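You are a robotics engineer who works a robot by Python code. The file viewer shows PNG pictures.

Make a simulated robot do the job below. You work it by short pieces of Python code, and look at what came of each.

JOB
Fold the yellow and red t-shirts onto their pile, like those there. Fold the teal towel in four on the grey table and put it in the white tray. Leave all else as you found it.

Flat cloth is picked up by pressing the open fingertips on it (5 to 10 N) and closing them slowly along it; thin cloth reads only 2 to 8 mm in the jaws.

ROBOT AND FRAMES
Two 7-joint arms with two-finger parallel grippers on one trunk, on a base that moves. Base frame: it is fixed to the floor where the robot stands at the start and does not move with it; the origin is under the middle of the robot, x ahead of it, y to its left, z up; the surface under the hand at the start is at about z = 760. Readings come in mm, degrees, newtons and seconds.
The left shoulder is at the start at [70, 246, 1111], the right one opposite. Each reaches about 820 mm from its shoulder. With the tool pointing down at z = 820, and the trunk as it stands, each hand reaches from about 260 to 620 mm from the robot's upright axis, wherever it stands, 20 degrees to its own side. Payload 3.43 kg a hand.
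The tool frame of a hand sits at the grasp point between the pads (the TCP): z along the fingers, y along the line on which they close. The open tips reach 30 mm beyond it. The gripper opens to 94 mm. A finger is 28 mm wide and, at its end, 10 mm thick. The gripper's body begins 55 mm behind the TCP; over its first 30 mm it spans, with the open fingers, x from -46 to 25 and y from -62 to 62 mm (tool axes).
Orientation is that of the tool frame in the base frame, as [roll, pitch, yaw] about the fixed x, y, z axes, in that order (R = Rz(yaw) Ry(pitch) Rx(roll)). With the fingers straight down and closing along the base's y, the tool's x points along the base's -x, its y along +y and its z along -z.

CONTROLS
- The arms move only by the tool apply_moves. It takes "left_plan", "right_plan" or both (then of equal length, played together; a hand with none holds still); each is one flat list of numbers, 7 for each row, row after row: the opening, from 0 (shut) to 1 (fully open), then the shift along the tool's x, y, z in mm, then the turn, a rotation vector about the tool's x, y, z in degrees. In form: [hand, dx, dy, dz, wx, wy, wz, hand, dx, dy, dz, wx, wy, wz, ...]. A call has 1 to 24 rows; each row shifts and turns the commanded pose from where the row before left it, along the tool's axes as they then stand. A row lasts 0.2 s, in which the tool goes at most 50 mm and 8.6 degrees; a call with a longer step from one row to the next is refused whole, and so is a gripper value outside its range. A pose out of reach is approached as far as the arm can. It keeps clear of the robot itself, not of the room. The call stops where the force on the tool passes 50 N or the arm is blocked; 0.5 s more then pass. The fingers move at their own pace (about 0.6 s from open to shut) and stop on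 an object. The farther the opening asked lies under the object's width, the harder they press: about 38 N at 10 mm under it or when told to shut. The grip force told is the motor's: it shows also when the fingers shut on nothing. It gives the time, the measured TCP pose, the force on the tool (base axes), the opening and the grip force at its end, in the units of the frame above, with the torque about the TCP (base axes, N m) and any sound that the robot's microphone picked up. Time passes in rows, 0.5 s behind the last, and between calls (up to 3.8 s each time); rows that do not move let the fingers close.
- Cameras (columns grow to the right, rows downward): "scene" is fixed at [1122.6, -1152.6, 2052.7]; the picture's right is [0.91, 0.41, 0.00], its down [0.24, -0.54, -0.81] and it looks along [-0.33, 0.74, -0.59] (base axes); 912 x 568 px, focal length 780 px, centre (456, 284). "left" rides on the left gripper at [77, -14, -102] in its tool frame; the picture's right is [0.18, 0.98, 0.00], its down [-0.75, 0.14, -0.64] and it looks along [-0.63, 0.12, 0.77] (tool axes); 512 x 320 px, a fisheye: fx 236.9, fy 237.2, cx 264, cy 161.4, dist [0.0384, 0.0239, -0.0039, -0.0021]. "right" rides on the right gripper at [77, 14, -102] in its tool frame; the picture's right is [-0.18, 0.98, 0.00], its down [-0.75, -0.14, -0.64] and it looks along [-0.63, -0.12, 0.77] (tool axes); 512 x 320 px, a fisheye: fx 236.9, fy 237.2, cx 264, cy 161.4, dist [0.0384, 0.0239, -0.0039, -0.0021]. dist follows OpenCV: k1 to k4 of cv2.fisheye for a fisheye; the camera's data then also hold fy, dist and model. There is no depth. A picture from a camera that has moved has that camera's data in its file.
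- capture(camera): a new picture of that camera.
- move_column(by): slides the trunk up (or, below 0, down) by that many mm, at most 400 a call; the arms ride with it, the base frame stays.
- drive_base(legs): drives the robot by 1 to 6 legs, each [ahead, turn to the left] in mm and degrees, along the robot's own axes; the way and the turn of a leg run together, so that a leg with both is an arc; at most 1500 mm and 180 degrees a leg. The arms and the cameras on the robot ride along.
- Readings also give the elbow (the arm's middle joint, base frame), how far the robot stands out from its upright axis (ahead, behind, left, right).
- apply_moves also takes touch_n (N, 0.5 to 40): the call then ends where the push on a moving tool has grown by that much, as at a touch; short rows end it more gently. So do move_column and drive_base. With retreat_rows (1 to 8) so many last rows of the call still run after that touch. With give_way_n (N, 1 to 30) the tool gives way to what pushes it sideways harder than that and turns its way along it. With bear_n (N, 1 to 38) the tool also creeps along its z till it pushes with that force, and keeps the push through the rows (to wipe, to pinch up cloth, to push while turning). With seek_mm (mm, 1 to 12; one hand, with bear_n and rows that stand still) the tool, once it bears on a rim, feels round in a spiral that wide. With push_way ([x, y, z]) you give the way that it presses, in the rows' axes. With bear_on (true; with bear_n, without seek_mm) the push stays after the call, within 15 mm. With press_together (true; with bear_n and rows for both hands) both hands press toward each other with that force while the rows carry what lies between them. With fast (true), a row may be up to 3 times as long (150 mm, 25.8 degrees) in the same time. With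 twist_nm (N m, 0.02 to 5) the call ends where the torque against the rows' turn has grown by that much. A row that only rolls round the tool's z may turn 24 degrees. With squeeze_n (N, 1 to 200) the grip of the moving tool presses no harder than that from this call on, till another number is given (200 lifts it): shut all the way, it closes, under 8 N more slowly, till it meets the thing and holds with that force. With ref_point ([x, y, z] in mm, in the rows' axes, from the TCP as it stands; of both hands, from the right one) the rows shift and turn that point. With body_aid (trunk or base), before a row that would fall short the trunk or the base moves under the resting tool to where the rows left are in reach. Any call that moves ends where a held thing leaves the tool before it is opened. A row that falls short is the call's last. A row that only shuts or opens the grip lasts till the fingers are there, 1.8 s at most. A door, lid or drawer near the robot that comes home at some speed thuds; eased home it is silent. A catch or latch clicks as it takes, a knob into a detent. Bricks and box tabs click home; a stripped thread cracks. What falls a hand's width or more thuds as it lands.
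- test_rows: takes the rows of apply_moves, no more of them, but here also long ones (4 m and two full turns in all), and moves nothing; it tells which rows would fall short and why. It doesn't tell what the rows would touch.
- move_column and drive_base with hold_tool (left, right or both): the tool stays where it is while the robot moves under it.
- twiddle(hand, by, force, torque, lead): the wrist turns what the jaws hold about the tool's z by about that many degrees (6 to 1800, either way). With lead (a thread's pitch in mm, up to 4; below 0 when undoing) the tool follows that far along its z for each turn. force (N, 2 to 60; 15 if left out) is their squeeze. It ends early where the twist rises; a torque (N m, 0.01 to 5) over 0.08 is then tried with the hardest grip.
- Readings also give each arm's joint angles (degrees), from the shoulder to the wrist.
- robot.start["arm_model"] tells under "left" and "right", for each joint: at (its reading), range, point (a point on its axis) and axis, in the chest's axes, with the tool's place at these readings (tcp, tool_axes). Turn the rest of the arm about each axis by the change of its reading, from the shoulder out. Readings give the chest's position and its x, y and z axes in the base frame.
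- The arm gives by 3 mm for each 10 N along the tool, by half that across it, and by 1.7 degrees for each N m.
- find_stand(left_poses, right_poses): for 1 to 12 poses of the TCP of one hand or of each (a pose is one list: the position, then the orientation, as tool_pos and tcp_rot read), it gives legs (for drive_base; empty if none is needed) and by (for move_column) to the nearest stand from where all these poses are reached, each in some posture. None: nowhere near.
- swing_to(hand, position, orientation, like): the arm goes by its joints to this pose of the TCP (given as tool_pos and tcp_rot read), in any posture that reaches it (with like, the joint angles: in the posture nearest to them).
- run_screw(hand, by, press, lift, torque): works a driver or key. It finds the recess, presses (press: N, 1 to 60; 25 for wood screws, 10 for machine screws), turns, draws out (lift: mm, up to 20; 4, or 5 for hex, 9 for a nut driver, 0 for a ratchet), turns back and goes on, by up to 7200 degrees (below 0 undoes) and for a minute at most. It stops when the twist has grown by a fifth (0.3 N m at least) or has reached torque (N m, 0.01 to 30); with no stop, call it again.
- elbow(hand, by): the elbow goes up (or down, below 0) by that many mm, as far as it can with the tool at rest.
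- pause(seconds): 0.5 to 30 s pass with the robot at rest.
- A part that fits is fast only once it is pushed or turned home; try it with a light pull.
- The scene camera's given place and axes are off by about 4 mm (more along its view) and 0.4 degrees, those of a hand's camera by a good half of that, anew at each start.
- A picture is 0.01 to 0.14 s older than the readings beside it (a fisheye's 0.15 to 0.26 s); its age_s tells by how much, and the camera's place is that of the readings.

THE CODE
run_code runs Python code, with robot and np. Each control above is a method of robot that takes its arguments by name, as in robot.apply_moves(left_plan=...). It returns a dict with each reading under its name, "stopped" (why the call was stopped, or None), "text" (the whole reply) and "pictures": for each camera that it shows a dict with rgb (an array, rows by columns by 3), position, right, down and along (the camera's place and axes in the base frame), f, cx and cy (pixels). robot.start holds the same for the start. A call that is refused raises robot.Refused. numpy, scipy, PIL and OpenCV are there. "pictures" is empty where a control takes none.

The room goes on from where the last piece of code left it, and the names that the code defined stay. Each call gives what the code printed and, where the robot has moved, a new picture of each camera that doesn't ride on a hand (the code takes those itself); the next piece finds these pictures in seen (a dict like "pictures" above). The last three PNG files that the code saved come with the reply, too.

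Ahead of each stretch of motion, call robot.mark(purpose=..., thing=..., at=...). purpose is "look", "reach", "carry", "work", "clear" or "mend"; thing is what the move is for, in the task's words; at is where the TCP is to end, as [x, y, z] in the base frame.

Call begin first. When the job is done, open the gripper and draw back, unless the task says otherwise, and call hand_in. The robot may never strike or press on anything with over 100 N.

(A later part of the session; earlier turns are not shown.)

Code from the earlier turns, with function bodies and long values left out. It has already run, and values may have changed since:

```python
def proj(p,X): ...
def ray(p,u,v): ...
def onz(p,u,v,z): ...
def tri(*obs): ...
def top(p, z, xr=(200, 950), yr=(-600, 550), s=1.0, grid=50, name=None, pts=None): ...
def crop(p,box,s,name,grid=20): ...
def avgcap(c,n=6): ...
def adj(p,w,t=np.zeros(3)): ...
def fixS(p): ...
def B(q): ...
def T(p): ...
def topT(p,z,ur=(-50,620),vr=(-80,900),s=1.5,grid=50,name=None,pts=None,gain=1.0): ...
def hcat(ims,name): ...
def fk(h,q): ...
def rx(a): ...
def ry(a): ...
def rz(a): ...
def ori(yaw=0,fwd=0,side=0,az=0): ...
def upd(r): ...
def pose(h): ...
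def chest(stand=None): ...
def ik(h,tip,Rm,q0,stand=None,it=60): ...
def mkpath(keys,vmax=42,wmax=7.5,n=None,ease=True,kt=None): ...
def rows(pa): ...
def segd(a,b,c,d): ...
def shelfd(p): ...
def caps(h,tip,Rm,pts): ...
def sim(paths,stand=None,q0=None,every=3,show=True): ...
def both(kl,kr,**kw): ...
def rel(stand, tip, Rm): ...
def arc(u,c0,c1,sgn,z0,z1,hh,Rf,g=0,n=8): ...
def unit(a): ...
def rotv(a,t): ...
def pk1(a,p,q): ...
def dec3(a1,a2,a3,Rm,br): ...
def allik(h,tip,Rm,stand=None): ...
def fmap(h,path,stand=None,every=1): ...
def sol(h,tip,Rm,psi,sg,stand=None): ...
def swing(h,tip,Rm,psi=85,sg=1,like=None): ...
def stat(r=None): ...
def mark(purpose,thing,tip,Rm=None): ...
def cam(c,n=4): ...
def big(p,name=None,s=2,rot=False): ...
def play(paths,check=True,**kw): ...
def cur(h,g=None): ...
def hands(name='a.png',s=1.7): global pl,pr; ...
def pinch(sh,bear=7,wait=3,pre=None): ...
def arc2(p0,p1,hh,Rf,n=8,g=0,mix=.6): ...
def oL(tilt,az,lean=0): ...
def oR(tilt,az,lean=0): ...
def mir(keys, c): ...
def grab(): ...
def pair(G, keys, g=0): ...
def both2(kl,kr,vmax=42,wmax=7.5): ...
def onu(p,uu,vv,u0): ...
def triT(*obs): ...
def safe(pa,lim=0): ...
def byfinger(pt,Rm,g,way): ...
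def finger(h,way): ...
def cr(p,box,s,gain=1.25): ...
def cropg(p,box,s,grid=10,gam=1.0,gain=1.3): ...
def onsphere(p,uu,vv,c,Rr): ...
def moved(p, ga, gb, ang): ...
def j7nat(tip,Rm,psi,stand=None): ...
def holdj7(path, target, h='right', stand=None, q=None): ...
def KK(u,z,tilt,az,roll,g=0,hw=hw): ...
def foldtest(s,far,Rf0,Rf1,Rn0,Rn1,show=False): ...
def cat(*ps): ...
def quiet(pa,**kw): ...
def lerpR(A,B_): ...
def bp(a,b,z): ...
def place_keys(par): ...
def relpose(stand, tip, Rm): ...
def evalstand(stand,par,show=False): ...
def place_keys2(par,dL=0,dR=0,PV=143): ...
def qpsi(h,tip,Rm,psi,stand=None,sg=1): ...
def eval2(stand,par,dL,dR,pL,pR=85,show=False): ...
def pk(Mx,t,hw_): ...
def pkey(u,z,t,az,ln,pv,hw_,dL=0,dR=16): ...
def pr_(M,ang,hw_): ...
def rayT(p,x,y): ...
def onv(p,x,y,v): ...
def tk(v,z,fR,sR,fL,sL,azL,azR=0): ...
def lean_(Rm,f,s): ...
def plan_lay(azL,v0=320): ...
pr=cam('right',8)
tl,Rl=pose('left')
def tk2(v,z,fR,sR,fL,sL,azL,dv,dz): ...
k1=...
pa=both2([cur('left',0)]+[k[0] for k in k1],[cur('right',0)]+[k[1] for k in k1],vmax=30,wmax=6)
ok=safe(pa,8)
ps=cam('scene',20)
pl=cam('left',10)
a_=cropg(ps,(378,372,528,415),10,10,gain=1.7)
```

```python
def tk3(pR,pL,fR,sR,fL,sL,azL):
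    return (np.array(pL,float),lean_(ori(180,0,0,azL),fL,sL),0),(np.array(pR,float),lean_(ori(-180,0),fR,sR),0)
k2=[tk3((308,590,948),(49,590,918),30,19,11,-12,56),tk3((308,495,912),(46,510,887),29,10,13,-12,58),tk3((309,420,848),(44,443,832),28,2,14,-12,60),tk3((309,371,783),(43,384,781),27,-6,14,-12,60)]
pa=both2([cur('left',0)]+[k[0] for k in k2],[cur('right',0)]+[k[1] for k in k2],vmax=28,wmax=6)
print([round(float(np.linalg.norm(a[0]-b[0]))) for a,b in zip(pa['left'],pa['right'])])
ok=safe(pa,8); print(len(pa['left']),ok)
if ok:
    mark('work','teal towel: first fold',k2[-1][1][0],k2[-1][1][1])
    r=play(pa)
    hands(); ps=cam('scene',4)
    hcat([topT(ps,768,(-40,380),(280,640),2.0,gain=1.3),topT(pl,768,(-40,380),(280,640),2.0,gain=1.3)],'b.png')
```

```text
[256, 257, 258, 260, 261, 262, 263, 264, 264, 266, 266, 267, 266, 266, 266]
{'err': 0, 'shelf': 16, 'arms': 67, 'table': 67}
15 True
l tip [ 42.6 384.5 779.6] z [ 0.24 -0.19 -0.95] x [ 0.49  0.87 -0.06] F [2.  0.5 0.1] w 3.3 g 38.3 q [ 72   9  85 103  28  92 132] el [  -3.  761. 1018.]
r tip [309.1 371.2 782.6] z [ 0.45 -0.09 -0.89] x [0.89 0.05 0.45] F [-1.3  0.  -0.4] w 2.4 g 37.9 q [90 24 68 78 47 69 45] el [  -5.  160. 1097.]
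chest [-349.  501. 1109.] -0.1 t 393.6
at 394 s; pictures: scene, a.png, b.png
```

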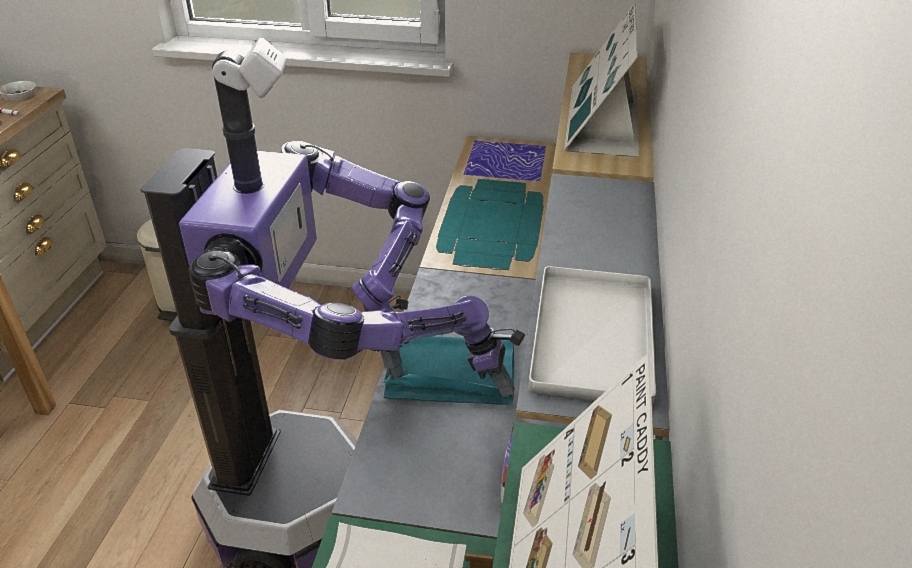

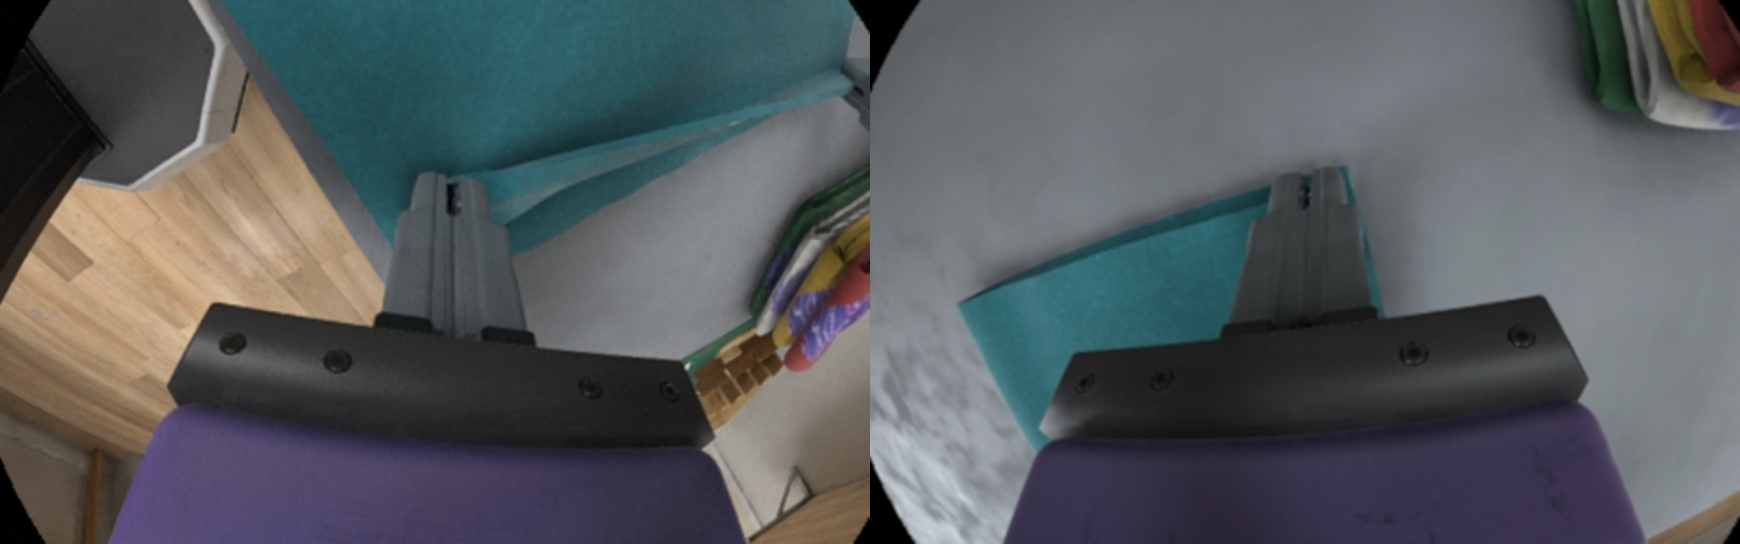

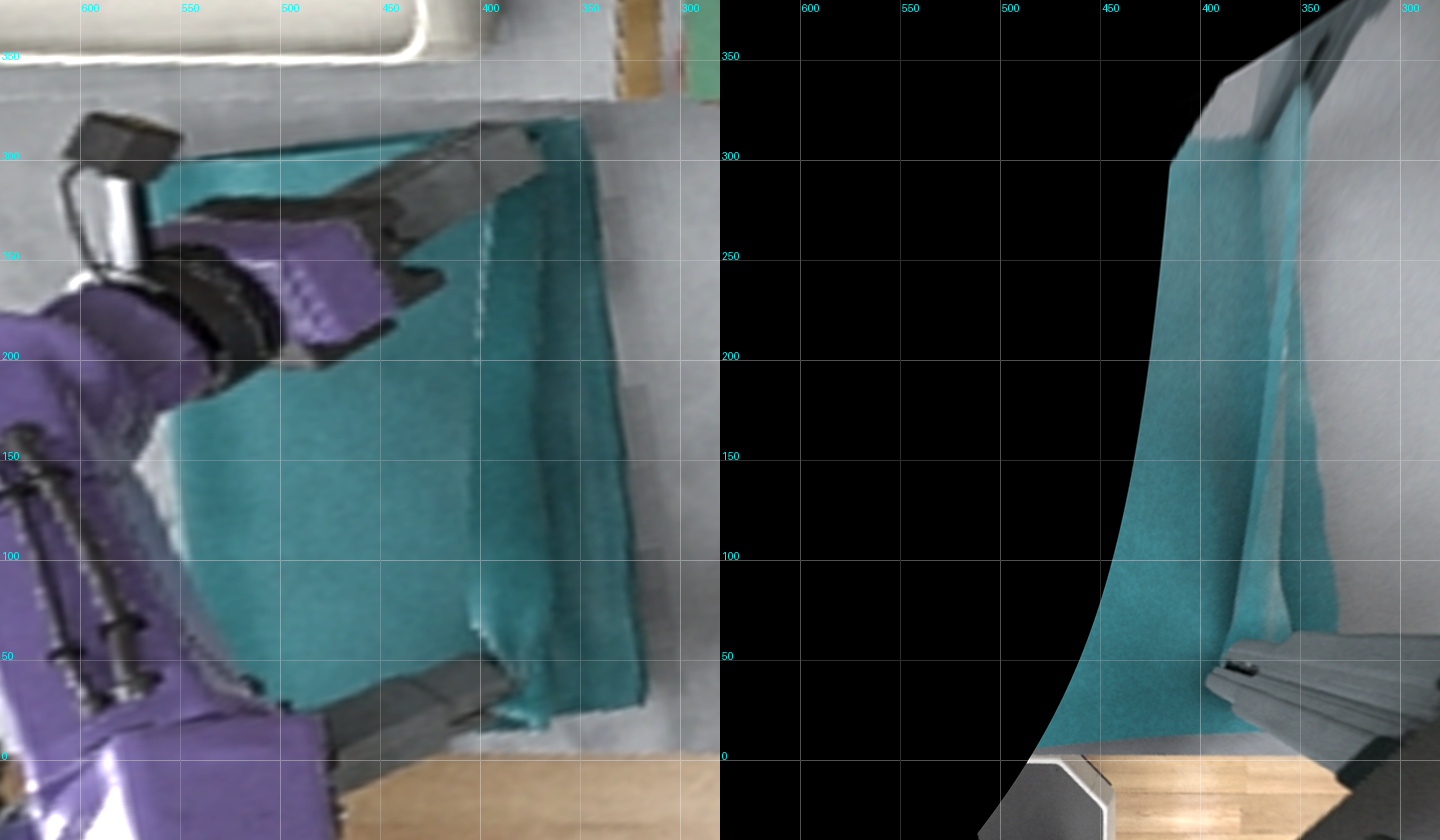

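```python
k3=[tk3((311,365,778),(52,360,778),27,22,22,10,60)]
p1=both2([cur('left',0)]+[k[0] for k in k3],[cur('right',0)]+[k[1] for k in k3],vmax=10,wmax=6)
ok=safe(p1,8); print(len(p1['left']),ok)
if ok:
    mark('work','teal towel: first fold',k3[-1][1][0],k3[-1][1][1])
    r=play(p1)
    hands(); ps=cam('scene',4)
    hcat([topT(ps,768,(-40,380),(280,640),2.0,gain=1.3),topT(pl,768,(-40,380),(280,640),2.0,gain=1.3)],'b.png')
```

```text
{'err': 0, 'shelf': 99, 'arms': 56, 'table': 56}
7 True
l tip [ 51.8 360.3 778.1] z [ 0.38  0.16 -0.91] x [0.46 0.82 0.33] F [ 0.1 -0.   1.1] w 3.3 g 37.9 q [ 82 -14  75  84  28 108 125] el [  -9.  650. 1063.]
r tip [311.5 364.4 778.6] z [ 0.46  0.33 -0.83] x [ 0.89 -0.17  0.43] F [-1.3 -0.2 -0.5] w 2.4 g 38.7 q [79 39 82 81 65 47 40] el [ -42.   94. 1057.]
chest [-349.  501. 1109.] -0.1 t 395.5
at 396 s; pictures: scene, a.png, b.png
```

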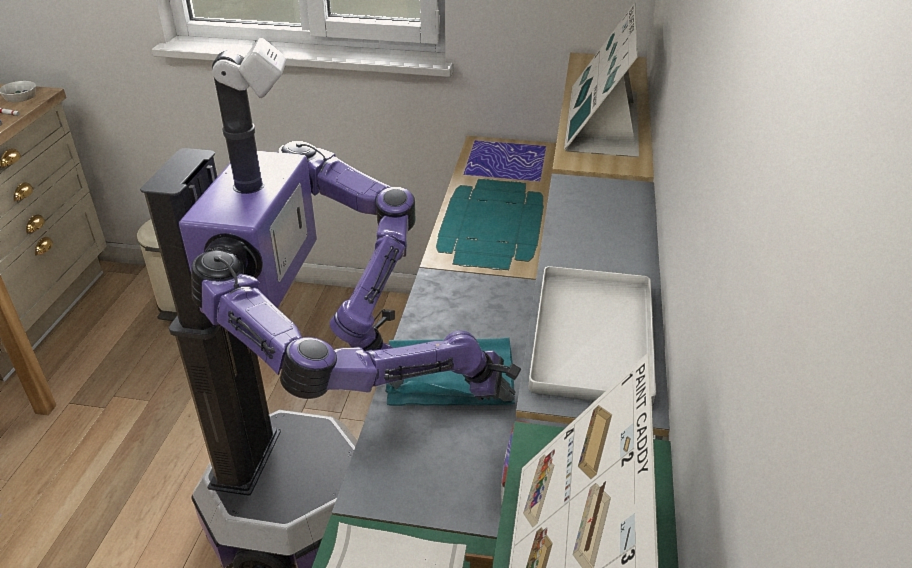

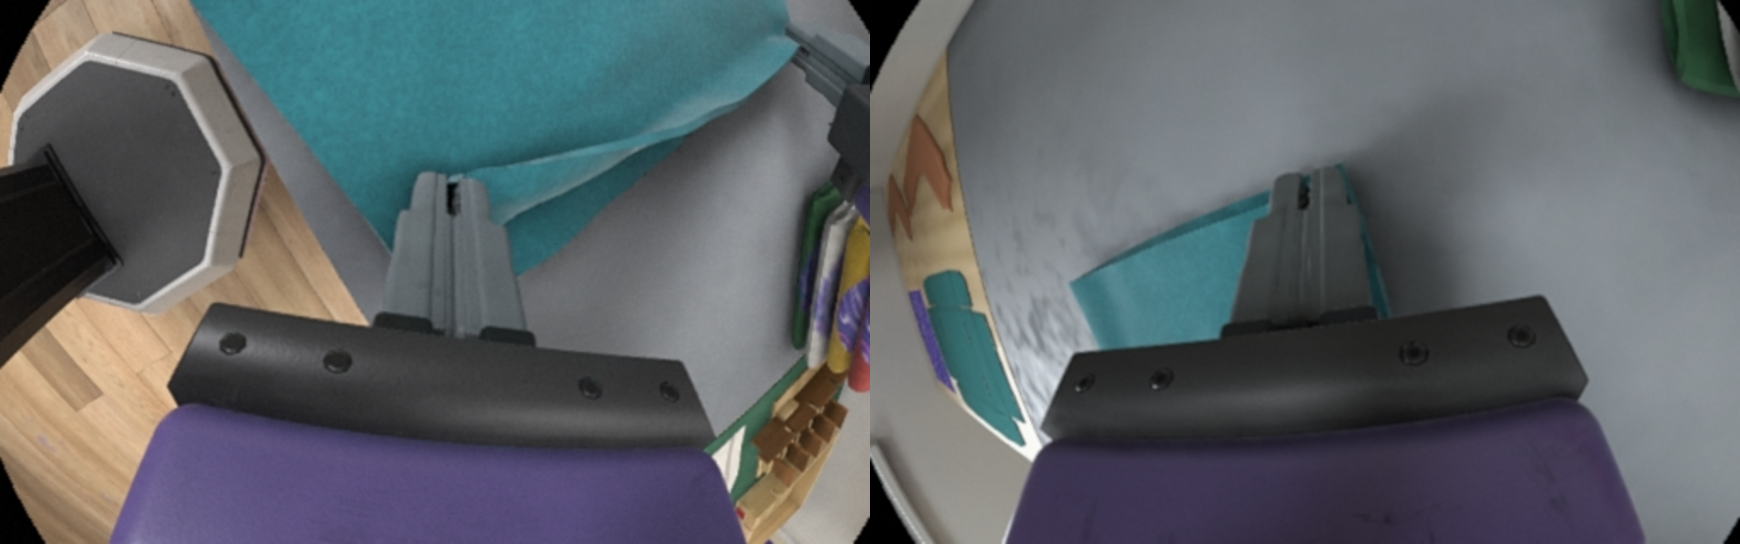

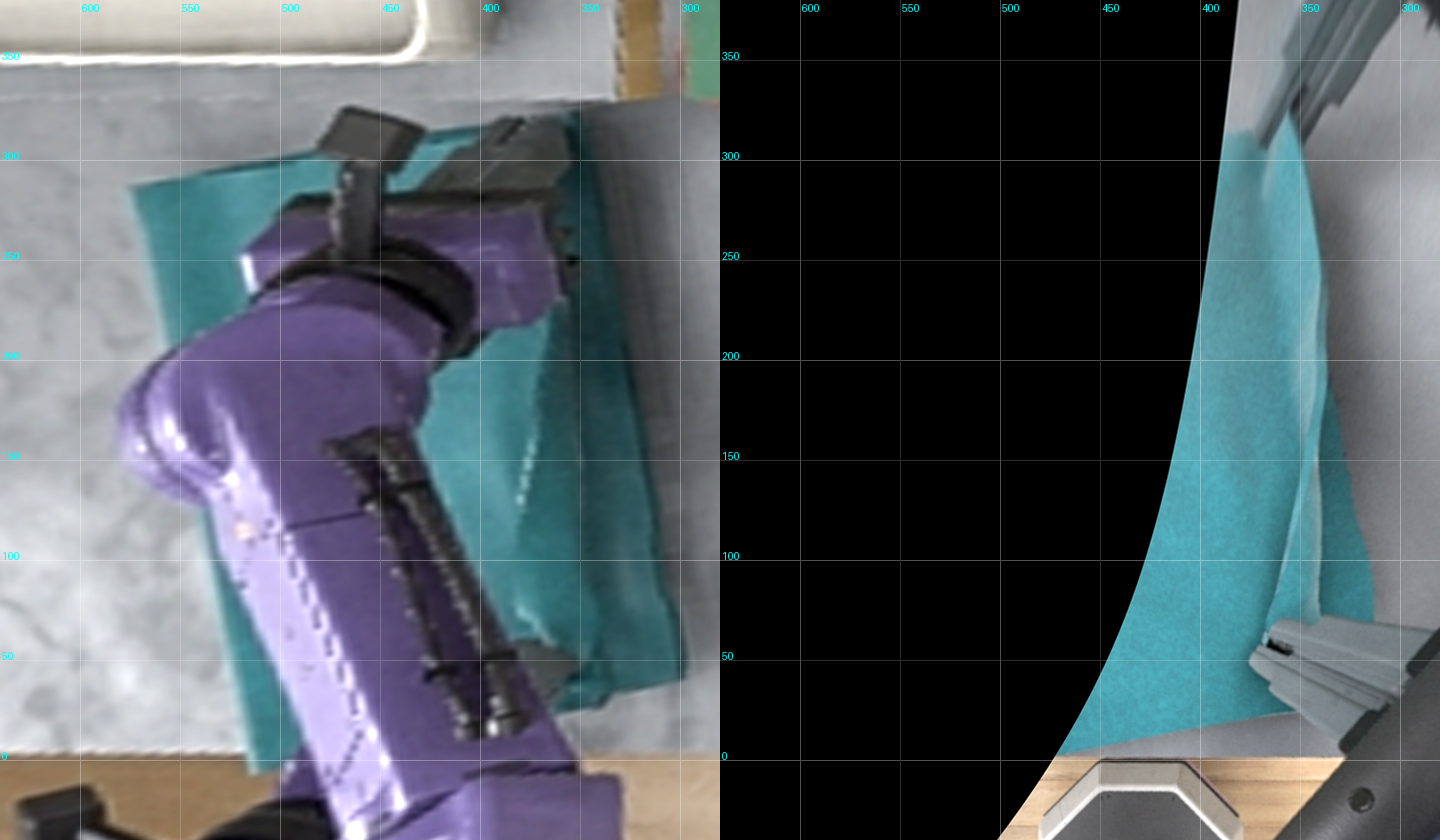

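```python
tl,Rl=pose('left'); tr,Rr=pose('right')
Rr2=rz(-8)@Rr; Rl2=rz(-6)@Rl
p1=both2([cur('left',0),(tl+[2,-2,0],Rl2,0)],[cur('right',0),(np.array([318,314,779.]),Rr2,0)],vmax=12,wmax=6)
t1=tl+[2,-2,0]
Rl3=lean_(ori(180,0,0,56),22,4)
PL=[(t1,Rl2,14),(t1+[-2,-4,0],Rl2,22)]+list(mkpath([(t1+[-2,-4,0],Rl2,22),(t1+[-10,-26,2],Rl3,24),(t1+[-14,-48,10],Rl3,24),(t1+[-14,-50,40],Rl3,28)],vmax=16))[1:]
pa={'left':list(p1['left'])+PL,'right':list(p1['right'])+[p1['right'][-1]]*len(PL)}
ok=safe(pa,8); print(len(pa['left']),ok)
if ok:
    mark('work','teal towel: square it and let the near corner go',PL[-1][0],Rl3)
    r=play(pa)
    hands(); ps=cam('scene',4)
    hcat([topT(ps,768,(-40,380),(240,600),2.0,gain=1.3),topT(pl,768,(-40,380),(240,600),2.0,gain=1.3)],'b.png')
```

```text
{'err': 0, 'shelf': 109, 'arms': 52, 'table': 56}
16 True
l tip [ 39.8 307.4 817.5] z [ 0.38  0.07 -0.92] x [0.52 0.81 0.27] F [ 0.3 -0.4 -0.3] w 29.1 g 0.0 q [ 84 -19  80  79  30 108 122] el [ -18.  624. 1075.]
r tip [317.5 314.  778. ] z [ 0.5   0.27 -0.83] x [ 0.86 -0.29  0.42] F [-1.1  0.8  0. ] w 2.4 g 37.5 q [79 44 82 82 62 46 46] el [ -56.   74. 1060.]
chest [-349.  501. 1109.] -0.1 t 404.2
at 404 s; pictures: scene, a.png, b.png
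```

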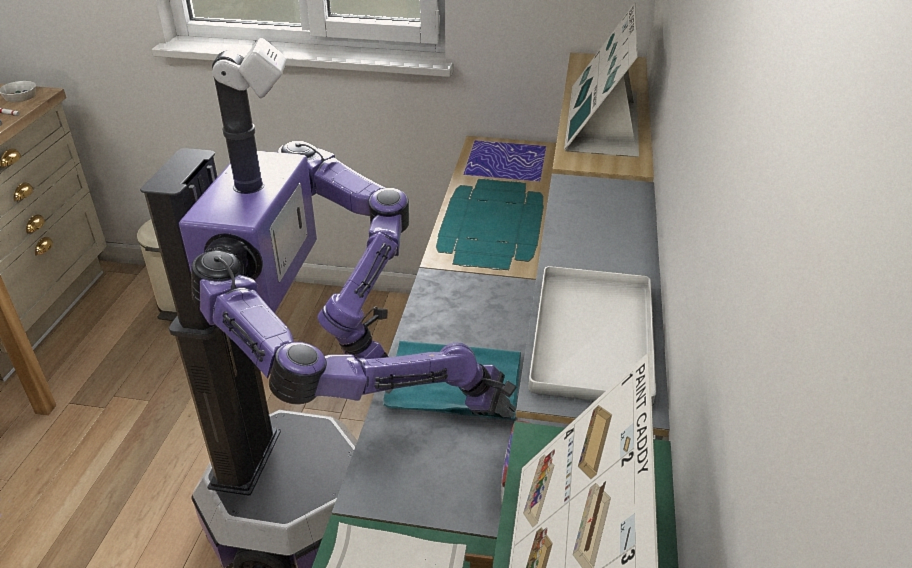

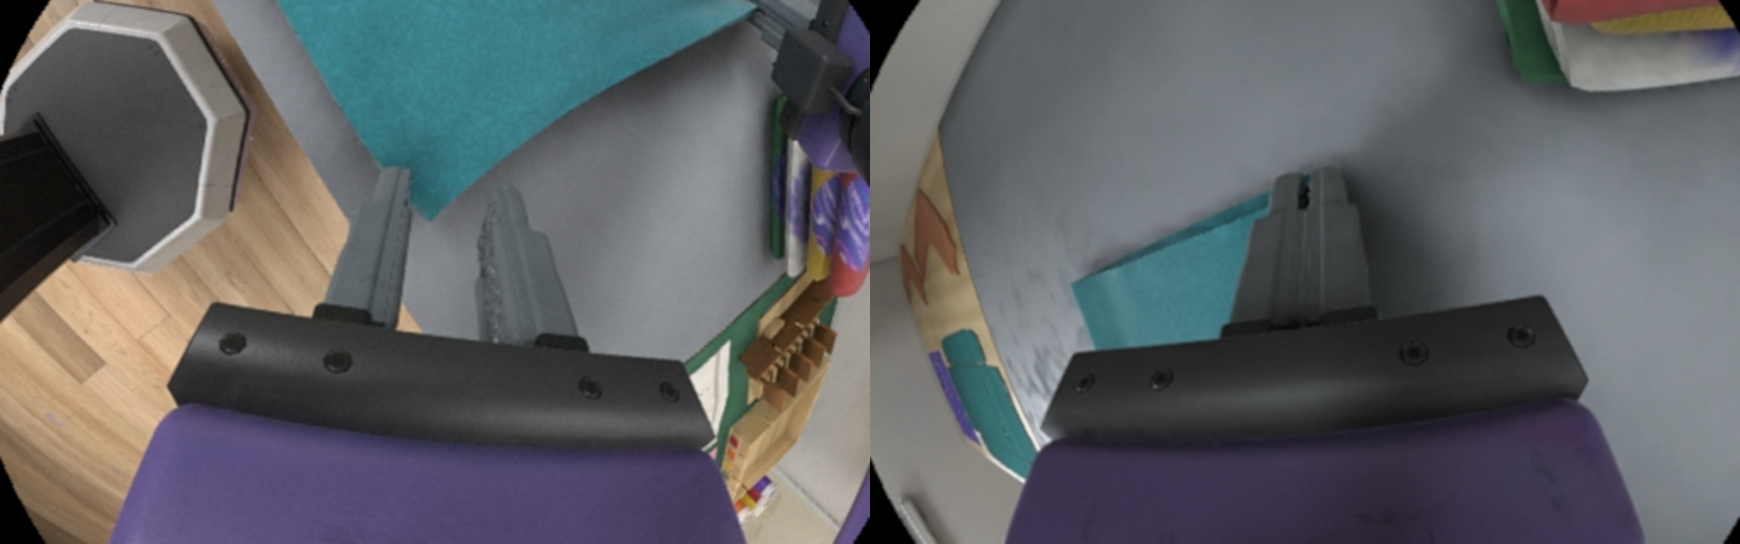

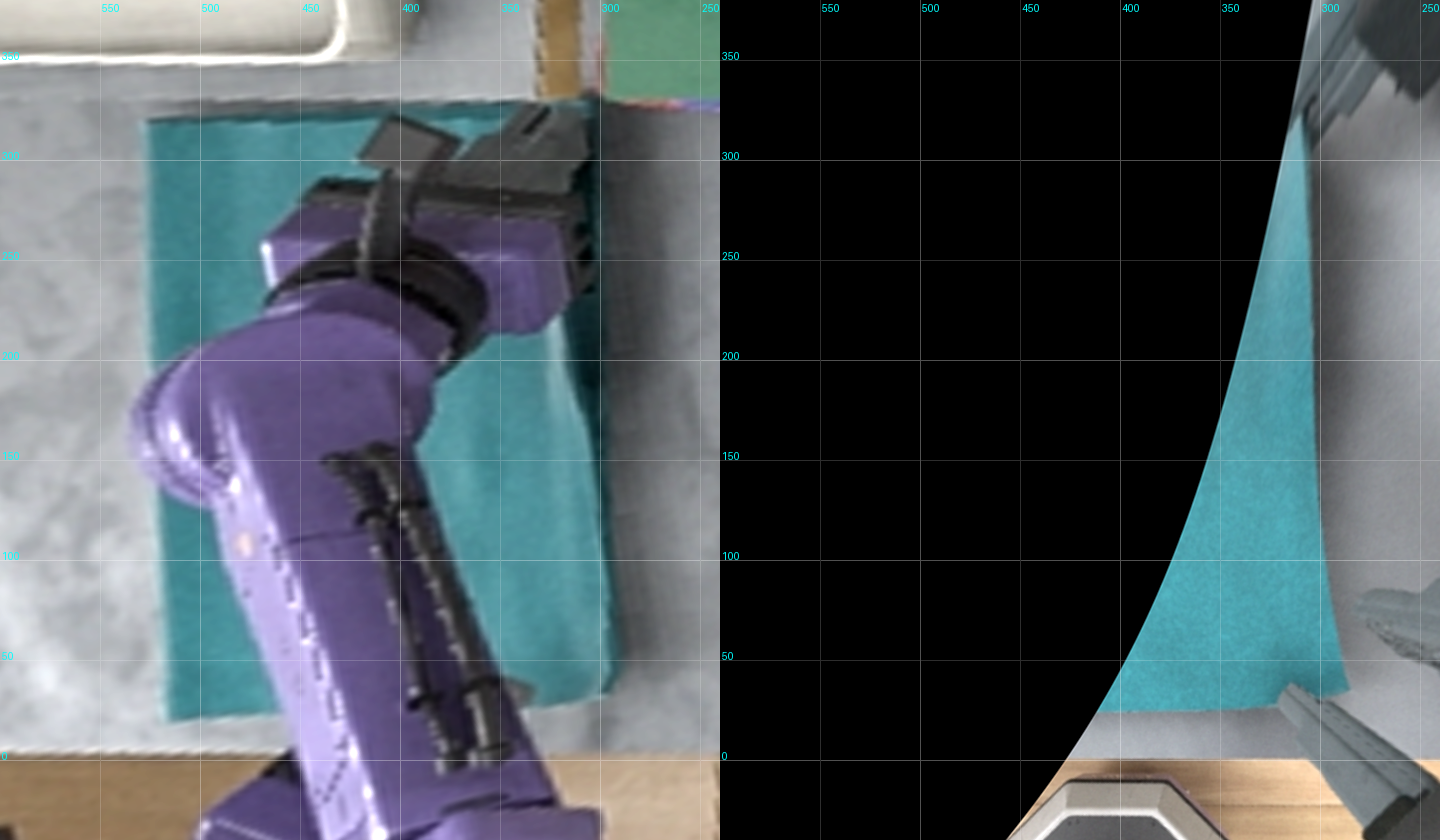

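```python
tl,Rl=pose('left'); tr,Rr=pose('right')
RL=oL(28,18,-2); RR=oR(25,20,-2)
PR=[(tr,Rr,0),(tr+[0,-2,0],Rr,14),(tr+[0,-7,1],Rr,22),(tr+[-1,-17,4],Rr,24)]
PL=list(mkpath([cur('left',29),(tl+[10,60,10],lean_(ori(180,0,0,45),19,-3),32)],n=3))
print(len(PL))
hl=np.array([305,512,822.]); hr=np.array([305,312,822.])
p2=both2([PL[-1],(np.array([100,520,840.]),ori(180,18,-14,0),36),(np.array([220,560,835.]),oL(27,45),40),(hl,RL,42)],
         [PR[-1],(tr+[-8,-20,30],Rr,30),(np.array([300,302,825.]),oR(28,45),38),(hr,RR,42)],vmax=44,wmax=8)
pa={'left':PL+list(p2['left'])[1:],'right':PR+list(p2['right'])[1:]}
ok=safe(pa,8); print(len(pa['left']),len(pa['right']),ok); q=sim(pa,every=3)
```

```text
4
{'err': 0, 'shelf': 17, 'arms': 51, 'table': 56}
21 21 True
 0 l e0 q[ 84 -19  80  79  30 108 122] el[ -18  623 1075] sh311 | r e0 q[79 44 82 82 62 46 47] el[ -56   75 1060] sh111 | arms 51
 3 l e0 q[ 85  -1  82  98  33 101 117] el[   8  710 1079] sh285 | r e0 q[79 46 82 83 64 46 44] el[ -63   66 1063] sh109 | arms 98
 6 l e0 q[ 88  18  80 114  35  92 101] el[   5  808 1093] sh263 | r e0 q[80 47 82 85 64 48 44] el[ -66   61 1069] sh104 | arms 149
 9 l e0 q[ 90  36  78 120  44  77  71] el[ -29  895 1104] sh213 | r e0 q[82 49 82 87 63 49 44] el[ -70   55 1075] sh100 | arms 205
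12 l e0 q[ 92  40  76 115  51  68  44] el[ -40  912 1111] sh173 | r e0 q[85 49 81 85 74 51 11] el[ -69   56 1084] sh85 | arms 225
15 l e0 q[ 93  39  75 104  61  61  15] el[ -37  907 1113] sh131 | r e0 q[ 87  47  79  82  80  56 -20] el[ -61   63 1092] sh68 | arms 227
18 l e0 q[ 88  27  79  76  85  60 -34] el[  -9  854 1093] sh59 | r e0 q[ 87  40  80  69  90  67 -57] el[ -41   89 1090] sh33 | arms 186
20 l e0 q[ 85  16  82  55  92  67 -58] el[   6  797 1078] sh20 | r e0 q[ 86  36  80  61  93  74 -72] el[ -29  108 1088] sh17 | arms 150
{'err': 0, 'shelf': 17, 'arms': 51, 'table': 56}
at 404 s; pictures: none, as the robot has not moved
```

```python
mark('reach','teal towel: far corners',hr,RR)
r=play(pa)
hands(); ps=cam('scene',4)
hcat([topT(pl,768,(180,380),(400,600),3.0,grid=25,gain=1.4),topT(pr,766,(180,380),(240,440),3.0,grid=25,gain=1.4),topT(ps,768,(-20,380),(240,600),1.5,gain=1.3)],'b.png')
```

```text
l tip [305.3 511.9 821.7] z [ 0.11 -0.45 -0.88] x [ 0.29 -0.84  0.47] F [ 1.   0.8 -0.6] w 41.1 g 0.0 q [ 84  16  82  54  92  68 -59] el [   7.  795. 1077.]
r tip [305.3 313.1 822.3] z [ 0.11  0.41 -0.91] x [0.33 0.84 0.42] F [-1.3 -1.5  0.2] w 41.4 g 0.1 q [ 86  36  81  61  93  74 -72] el [ -29.  110. 1087.]
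chest [-349.  501. 1109.] -0.1 t 408.8
at 409 s; pictures: scene, a.png, b.png
```

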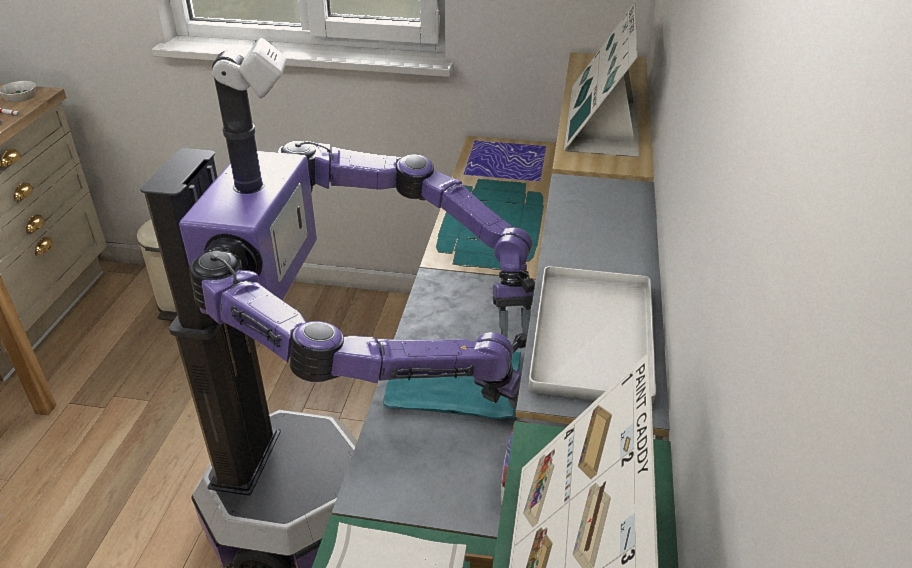

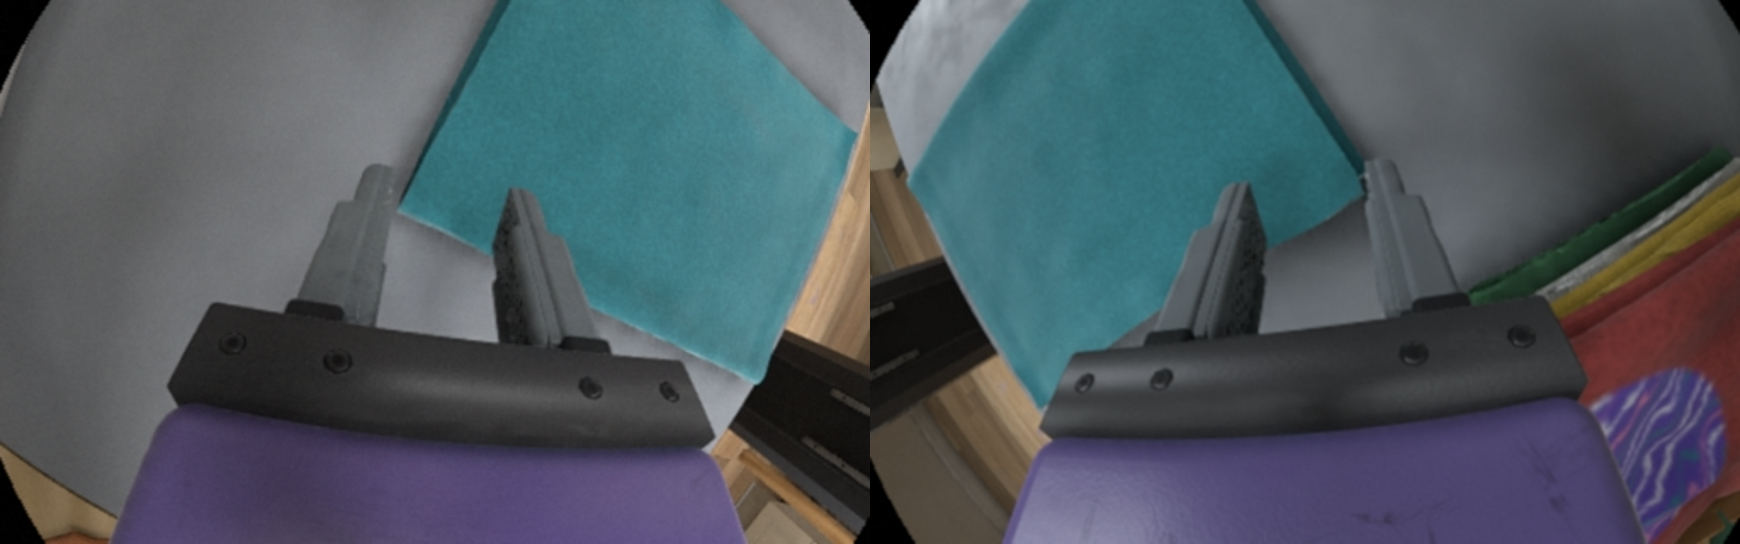

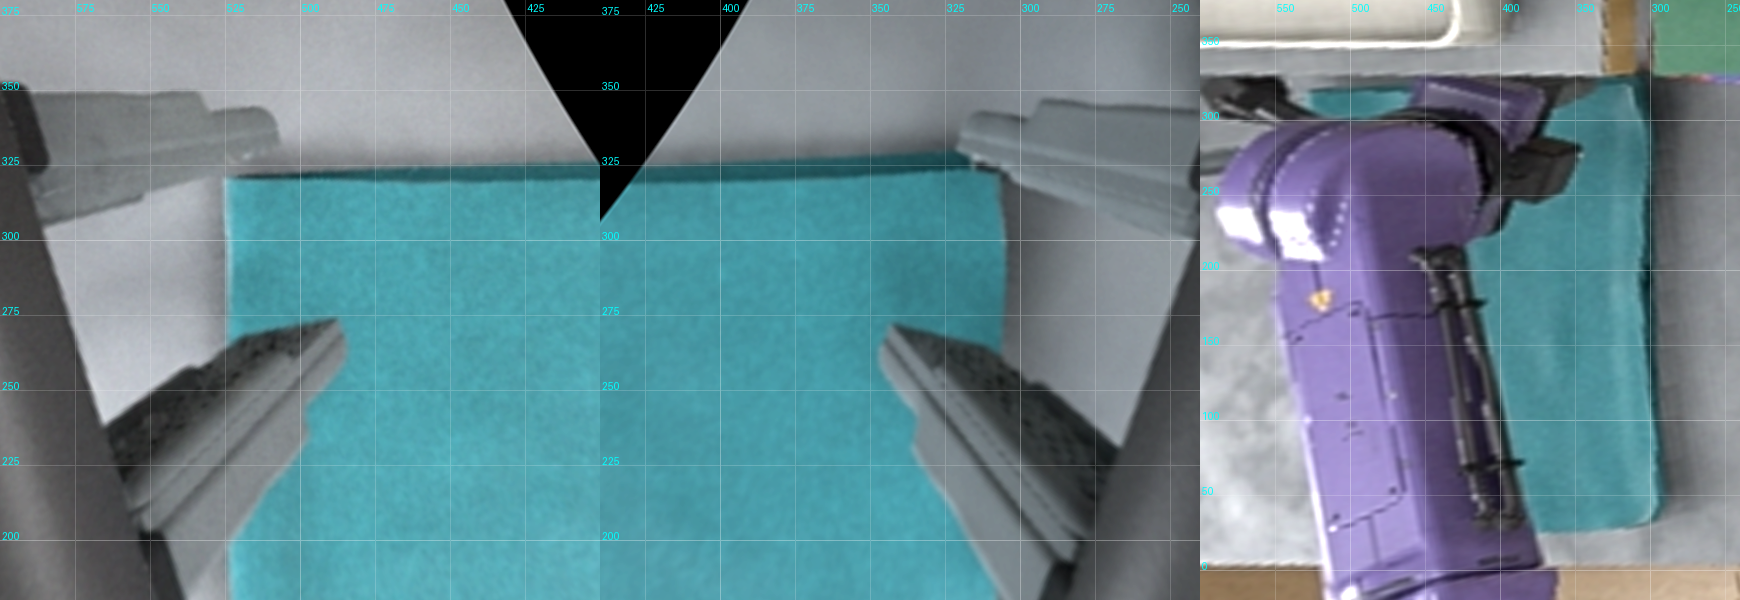

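```python
RL=oL(26,15,-5); RR=oR(25,16,-5); g=44
yl=np.array([np.cos(np.radians(15)),np.sin(np.radians(15)),0]); yr=np.array([np.cos(np.radians(16)),-np.sin(np.radians(16)),0])
gl=np.array([332,500,774.])-yl*g/2; gr=np.array([339,327,774.])-yr*g/2
pa=both2([cur('left',41),(gl-RL[:,2]*18,RL,g),(gl,RL,g)],[cur('right',41),(gr-RR[:,2]*18,RR,g),(gr,RR,g)],vmax=20)
ok=safe(pa,8); print(len(pa['left']),ok)
if ok:
    mark('reach','teal towel: far corners',gr,RR)
    r=play(pa)
    if r is not None: r=pinch({'left':-yl*(g-8)/2*0.9,'right':-yr*(g-8)/2*0.9},bear=8,wait=4)
    hands()
```

```text
{'err': 0, 'shelf': 16, 'arms': 108, 'table': 59}
4 True
l tip [310.8 493.8 774. ] z [ 0.04 -0.45 -0.89] x [ 0.27 -0.86  0.44] F [ 0.8  0.9 -0.2] w 44.1 g 0.0 q [ 79   2  82  32  95  73 -73] el [   5.  729. 1049.]
r tip [317.8 332.1 773.8] z [ 0.04  0.42 -0.91] x [0.28 0.86 0.42] F [-0.7 -0.7  0.4] w 44.4 g 0.0 q [ 80  23  81  42  97  79 -85] el [  -7.  166. 1058.]
chest [-349.  501. 1109.] -0.1 t 410.0
l tip [296.6 486.1 769.4] z [ 0.05 -0.45 -0.89] x [ 0.26 -0.86  0.44] F [4.1 1.4 9.2] w 9.9 g 36.2 q [ 79   6  82  40  94  70 -67] el [   6.  747. 1049.]
r tip [304.  340.5 769.4] z [ 0.04  0.43 -0.9 ] x [0.28 0.86 0.42] F [ 1.9 -1.   7.9] w 7.5 g 30.5 q [ 80  27  81  49  96  75 -80] el [ -13.  150. 1058.]
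chest [-351.  501. 1109.] -0.1 t 412.7
at 413 s; pictures: scene, a.png
```

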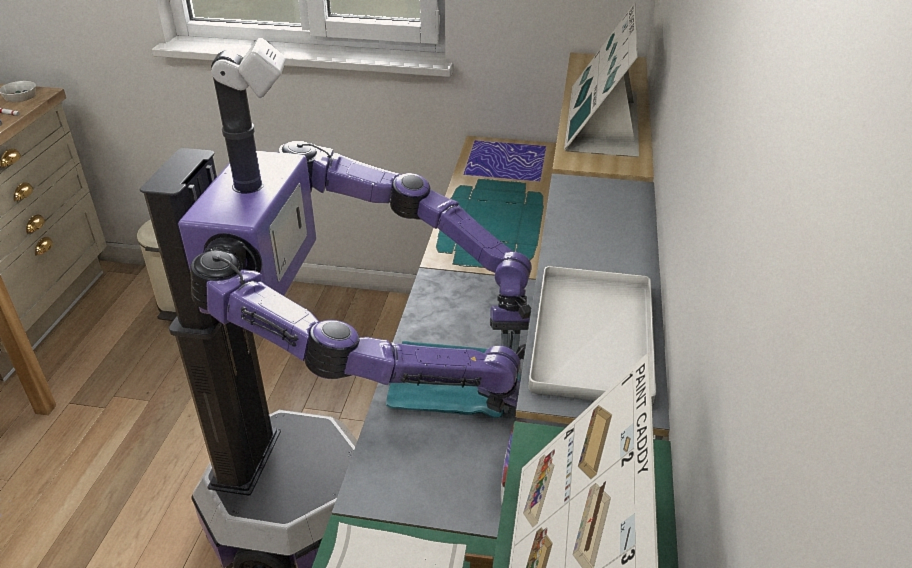

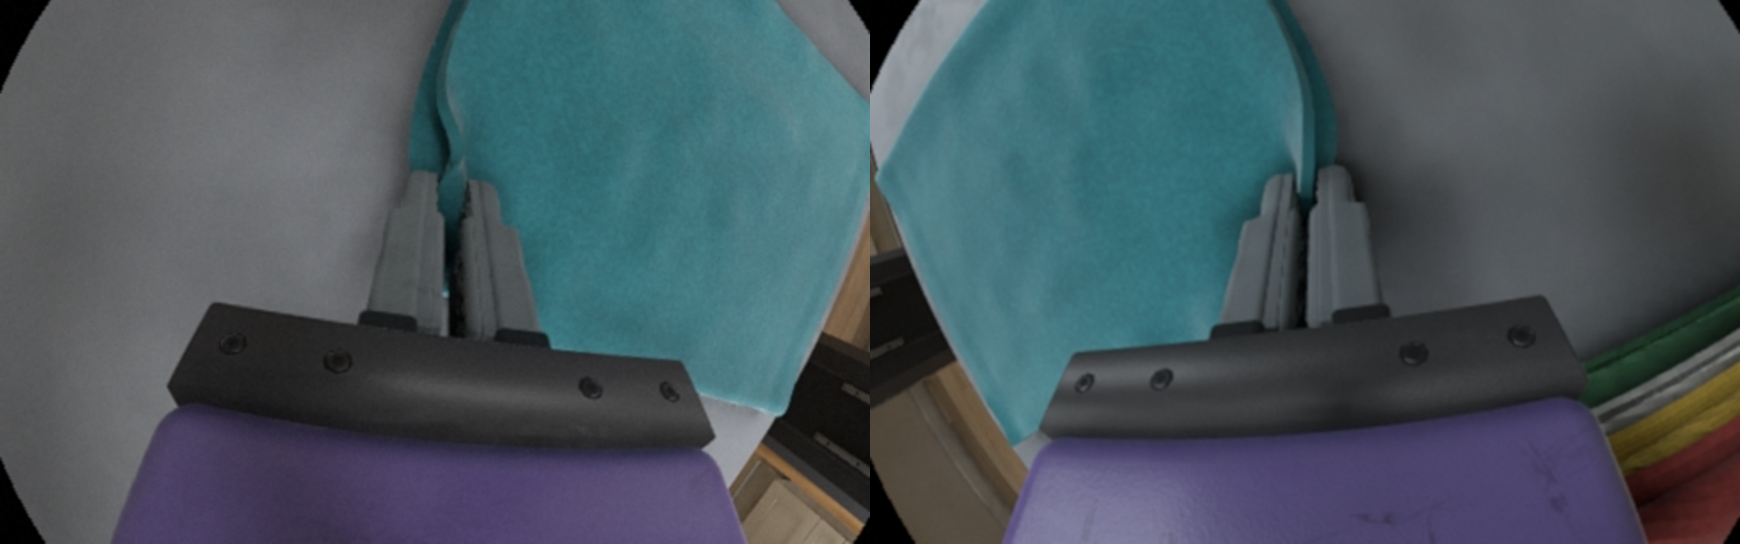

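```python
tl,Rl=pose('left'); tr,Rr=pose('right')
prof=[(281,815,-3),(232,868,2),(165,893,10),(108,868,19),(76,828,26),(62,790,30)]
al=[cur('left',0)]; ar=[cur('right',0)]
for i,(u,z,ln) in enumerate(prof):
    t=(300-u)/238
    al.append((np.array([u-3.7-2*t,487-7*t,z]),oL(26,15-20*t,ln),0))
    ar.append((np.array([u+3.7+2*t,339.5-10*t,z]),oR(25,16-16*t,ln),0))
pa=both2(al,ar,vmax=28,wmax=6); ok=safe(pa,8); print(len(pa['left']),ok)
PA=pa
if ok:
    mark('work','teal towel: second fold',al[-1][0],al[-1][1])
    r=play({h:PA[h][:9] for h in PA})
    hands(); ps=cam('scene',4); cr(ps,(370,320,530,430),7).save('s.png')
```

```text
{'err': 0, 'shelf': 28, 'arms': 78, 'table': 54}
15 True
l tip [153.4 481.8 888.8] z [ 0.19 -0.43 -0.88] x [-0.03 -0.9   0.43] F [ 1.4  0.1 -0.8] w 9.3 g 34.1 q [ 98  33  77 106  74  61 -33] el [ -21.  880. 1138.]
r tip [161.8 334.2 888.2] z [ 0.22  0.4  -0.89] x [0.02 0.91 0.42] F [-0.1 -0.5 -0.2] w 6.0 g 24.9 q [ 97  63  78 113  79  67 -56] el [-122.   10. 1122.]
chest [-349.  501. 1109.] -0.1 t 415.0
at 415 s; pictures: scene, a.png, s.png
```

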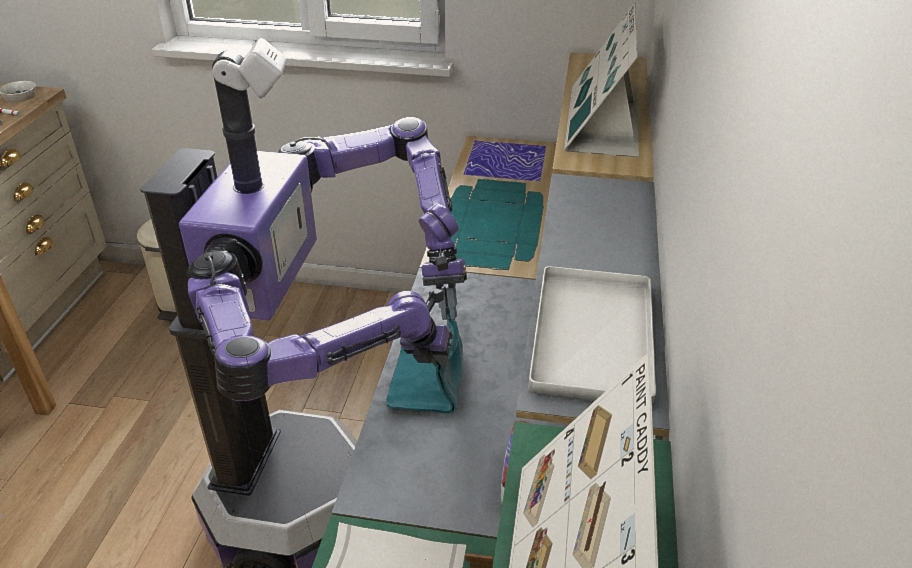

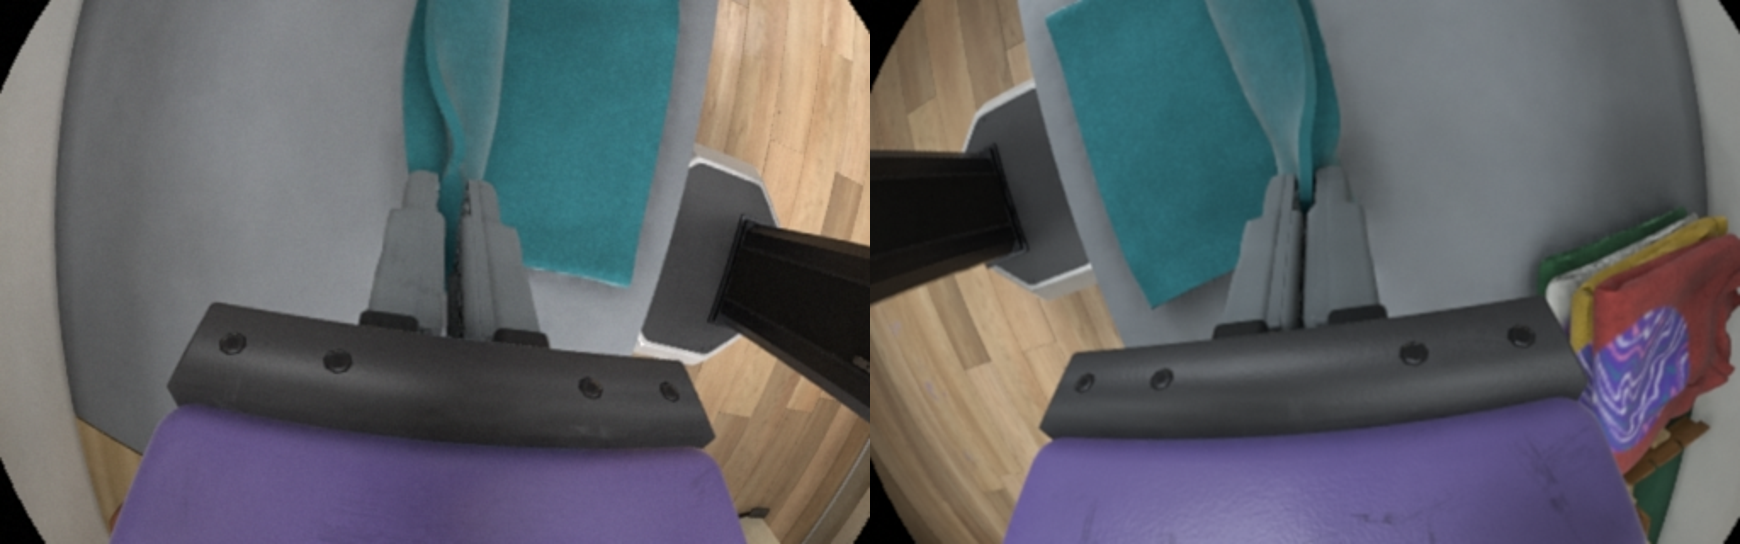

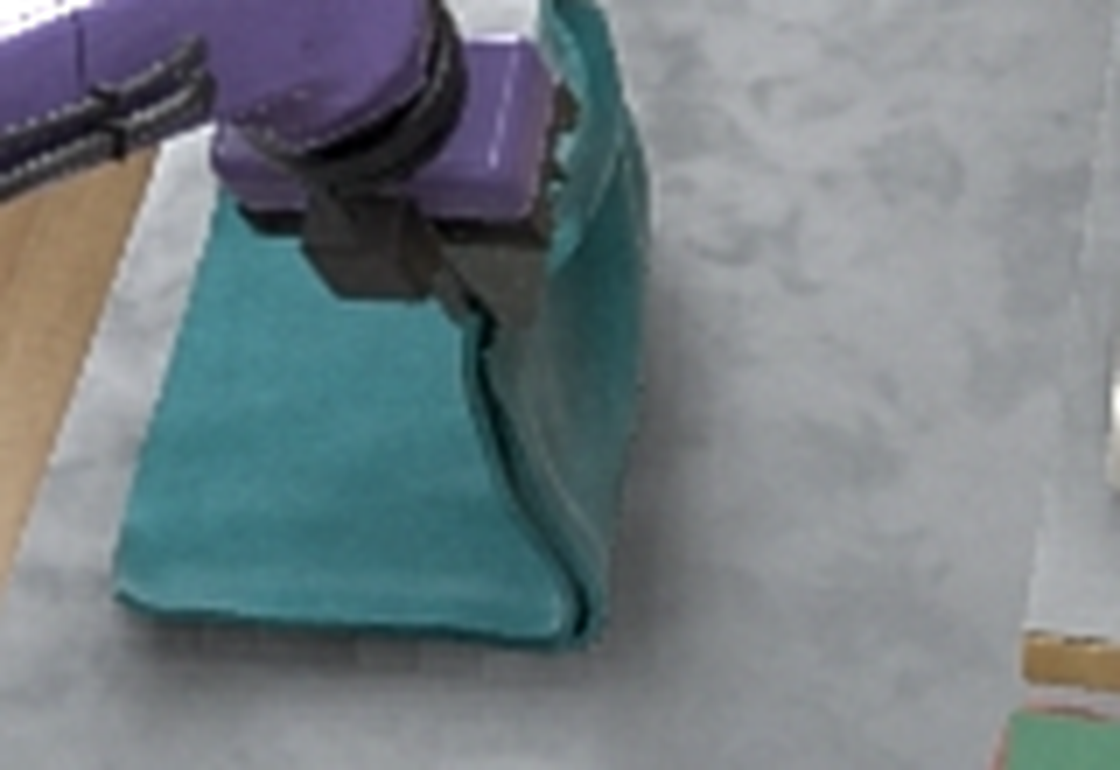

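```python
hcat([topT(pl,767,(-10,240),(400,580),3.0,grid=25,gain=1.4),topT(pr,767,(-10,240),(240,420),3.0,grid=25,gain=1.4),topT(ps,765,(-10,240),(240,420),3,grid=25,gain=1.3)],'b.png')
```

```text
at 415 s; pictures: b.png
```

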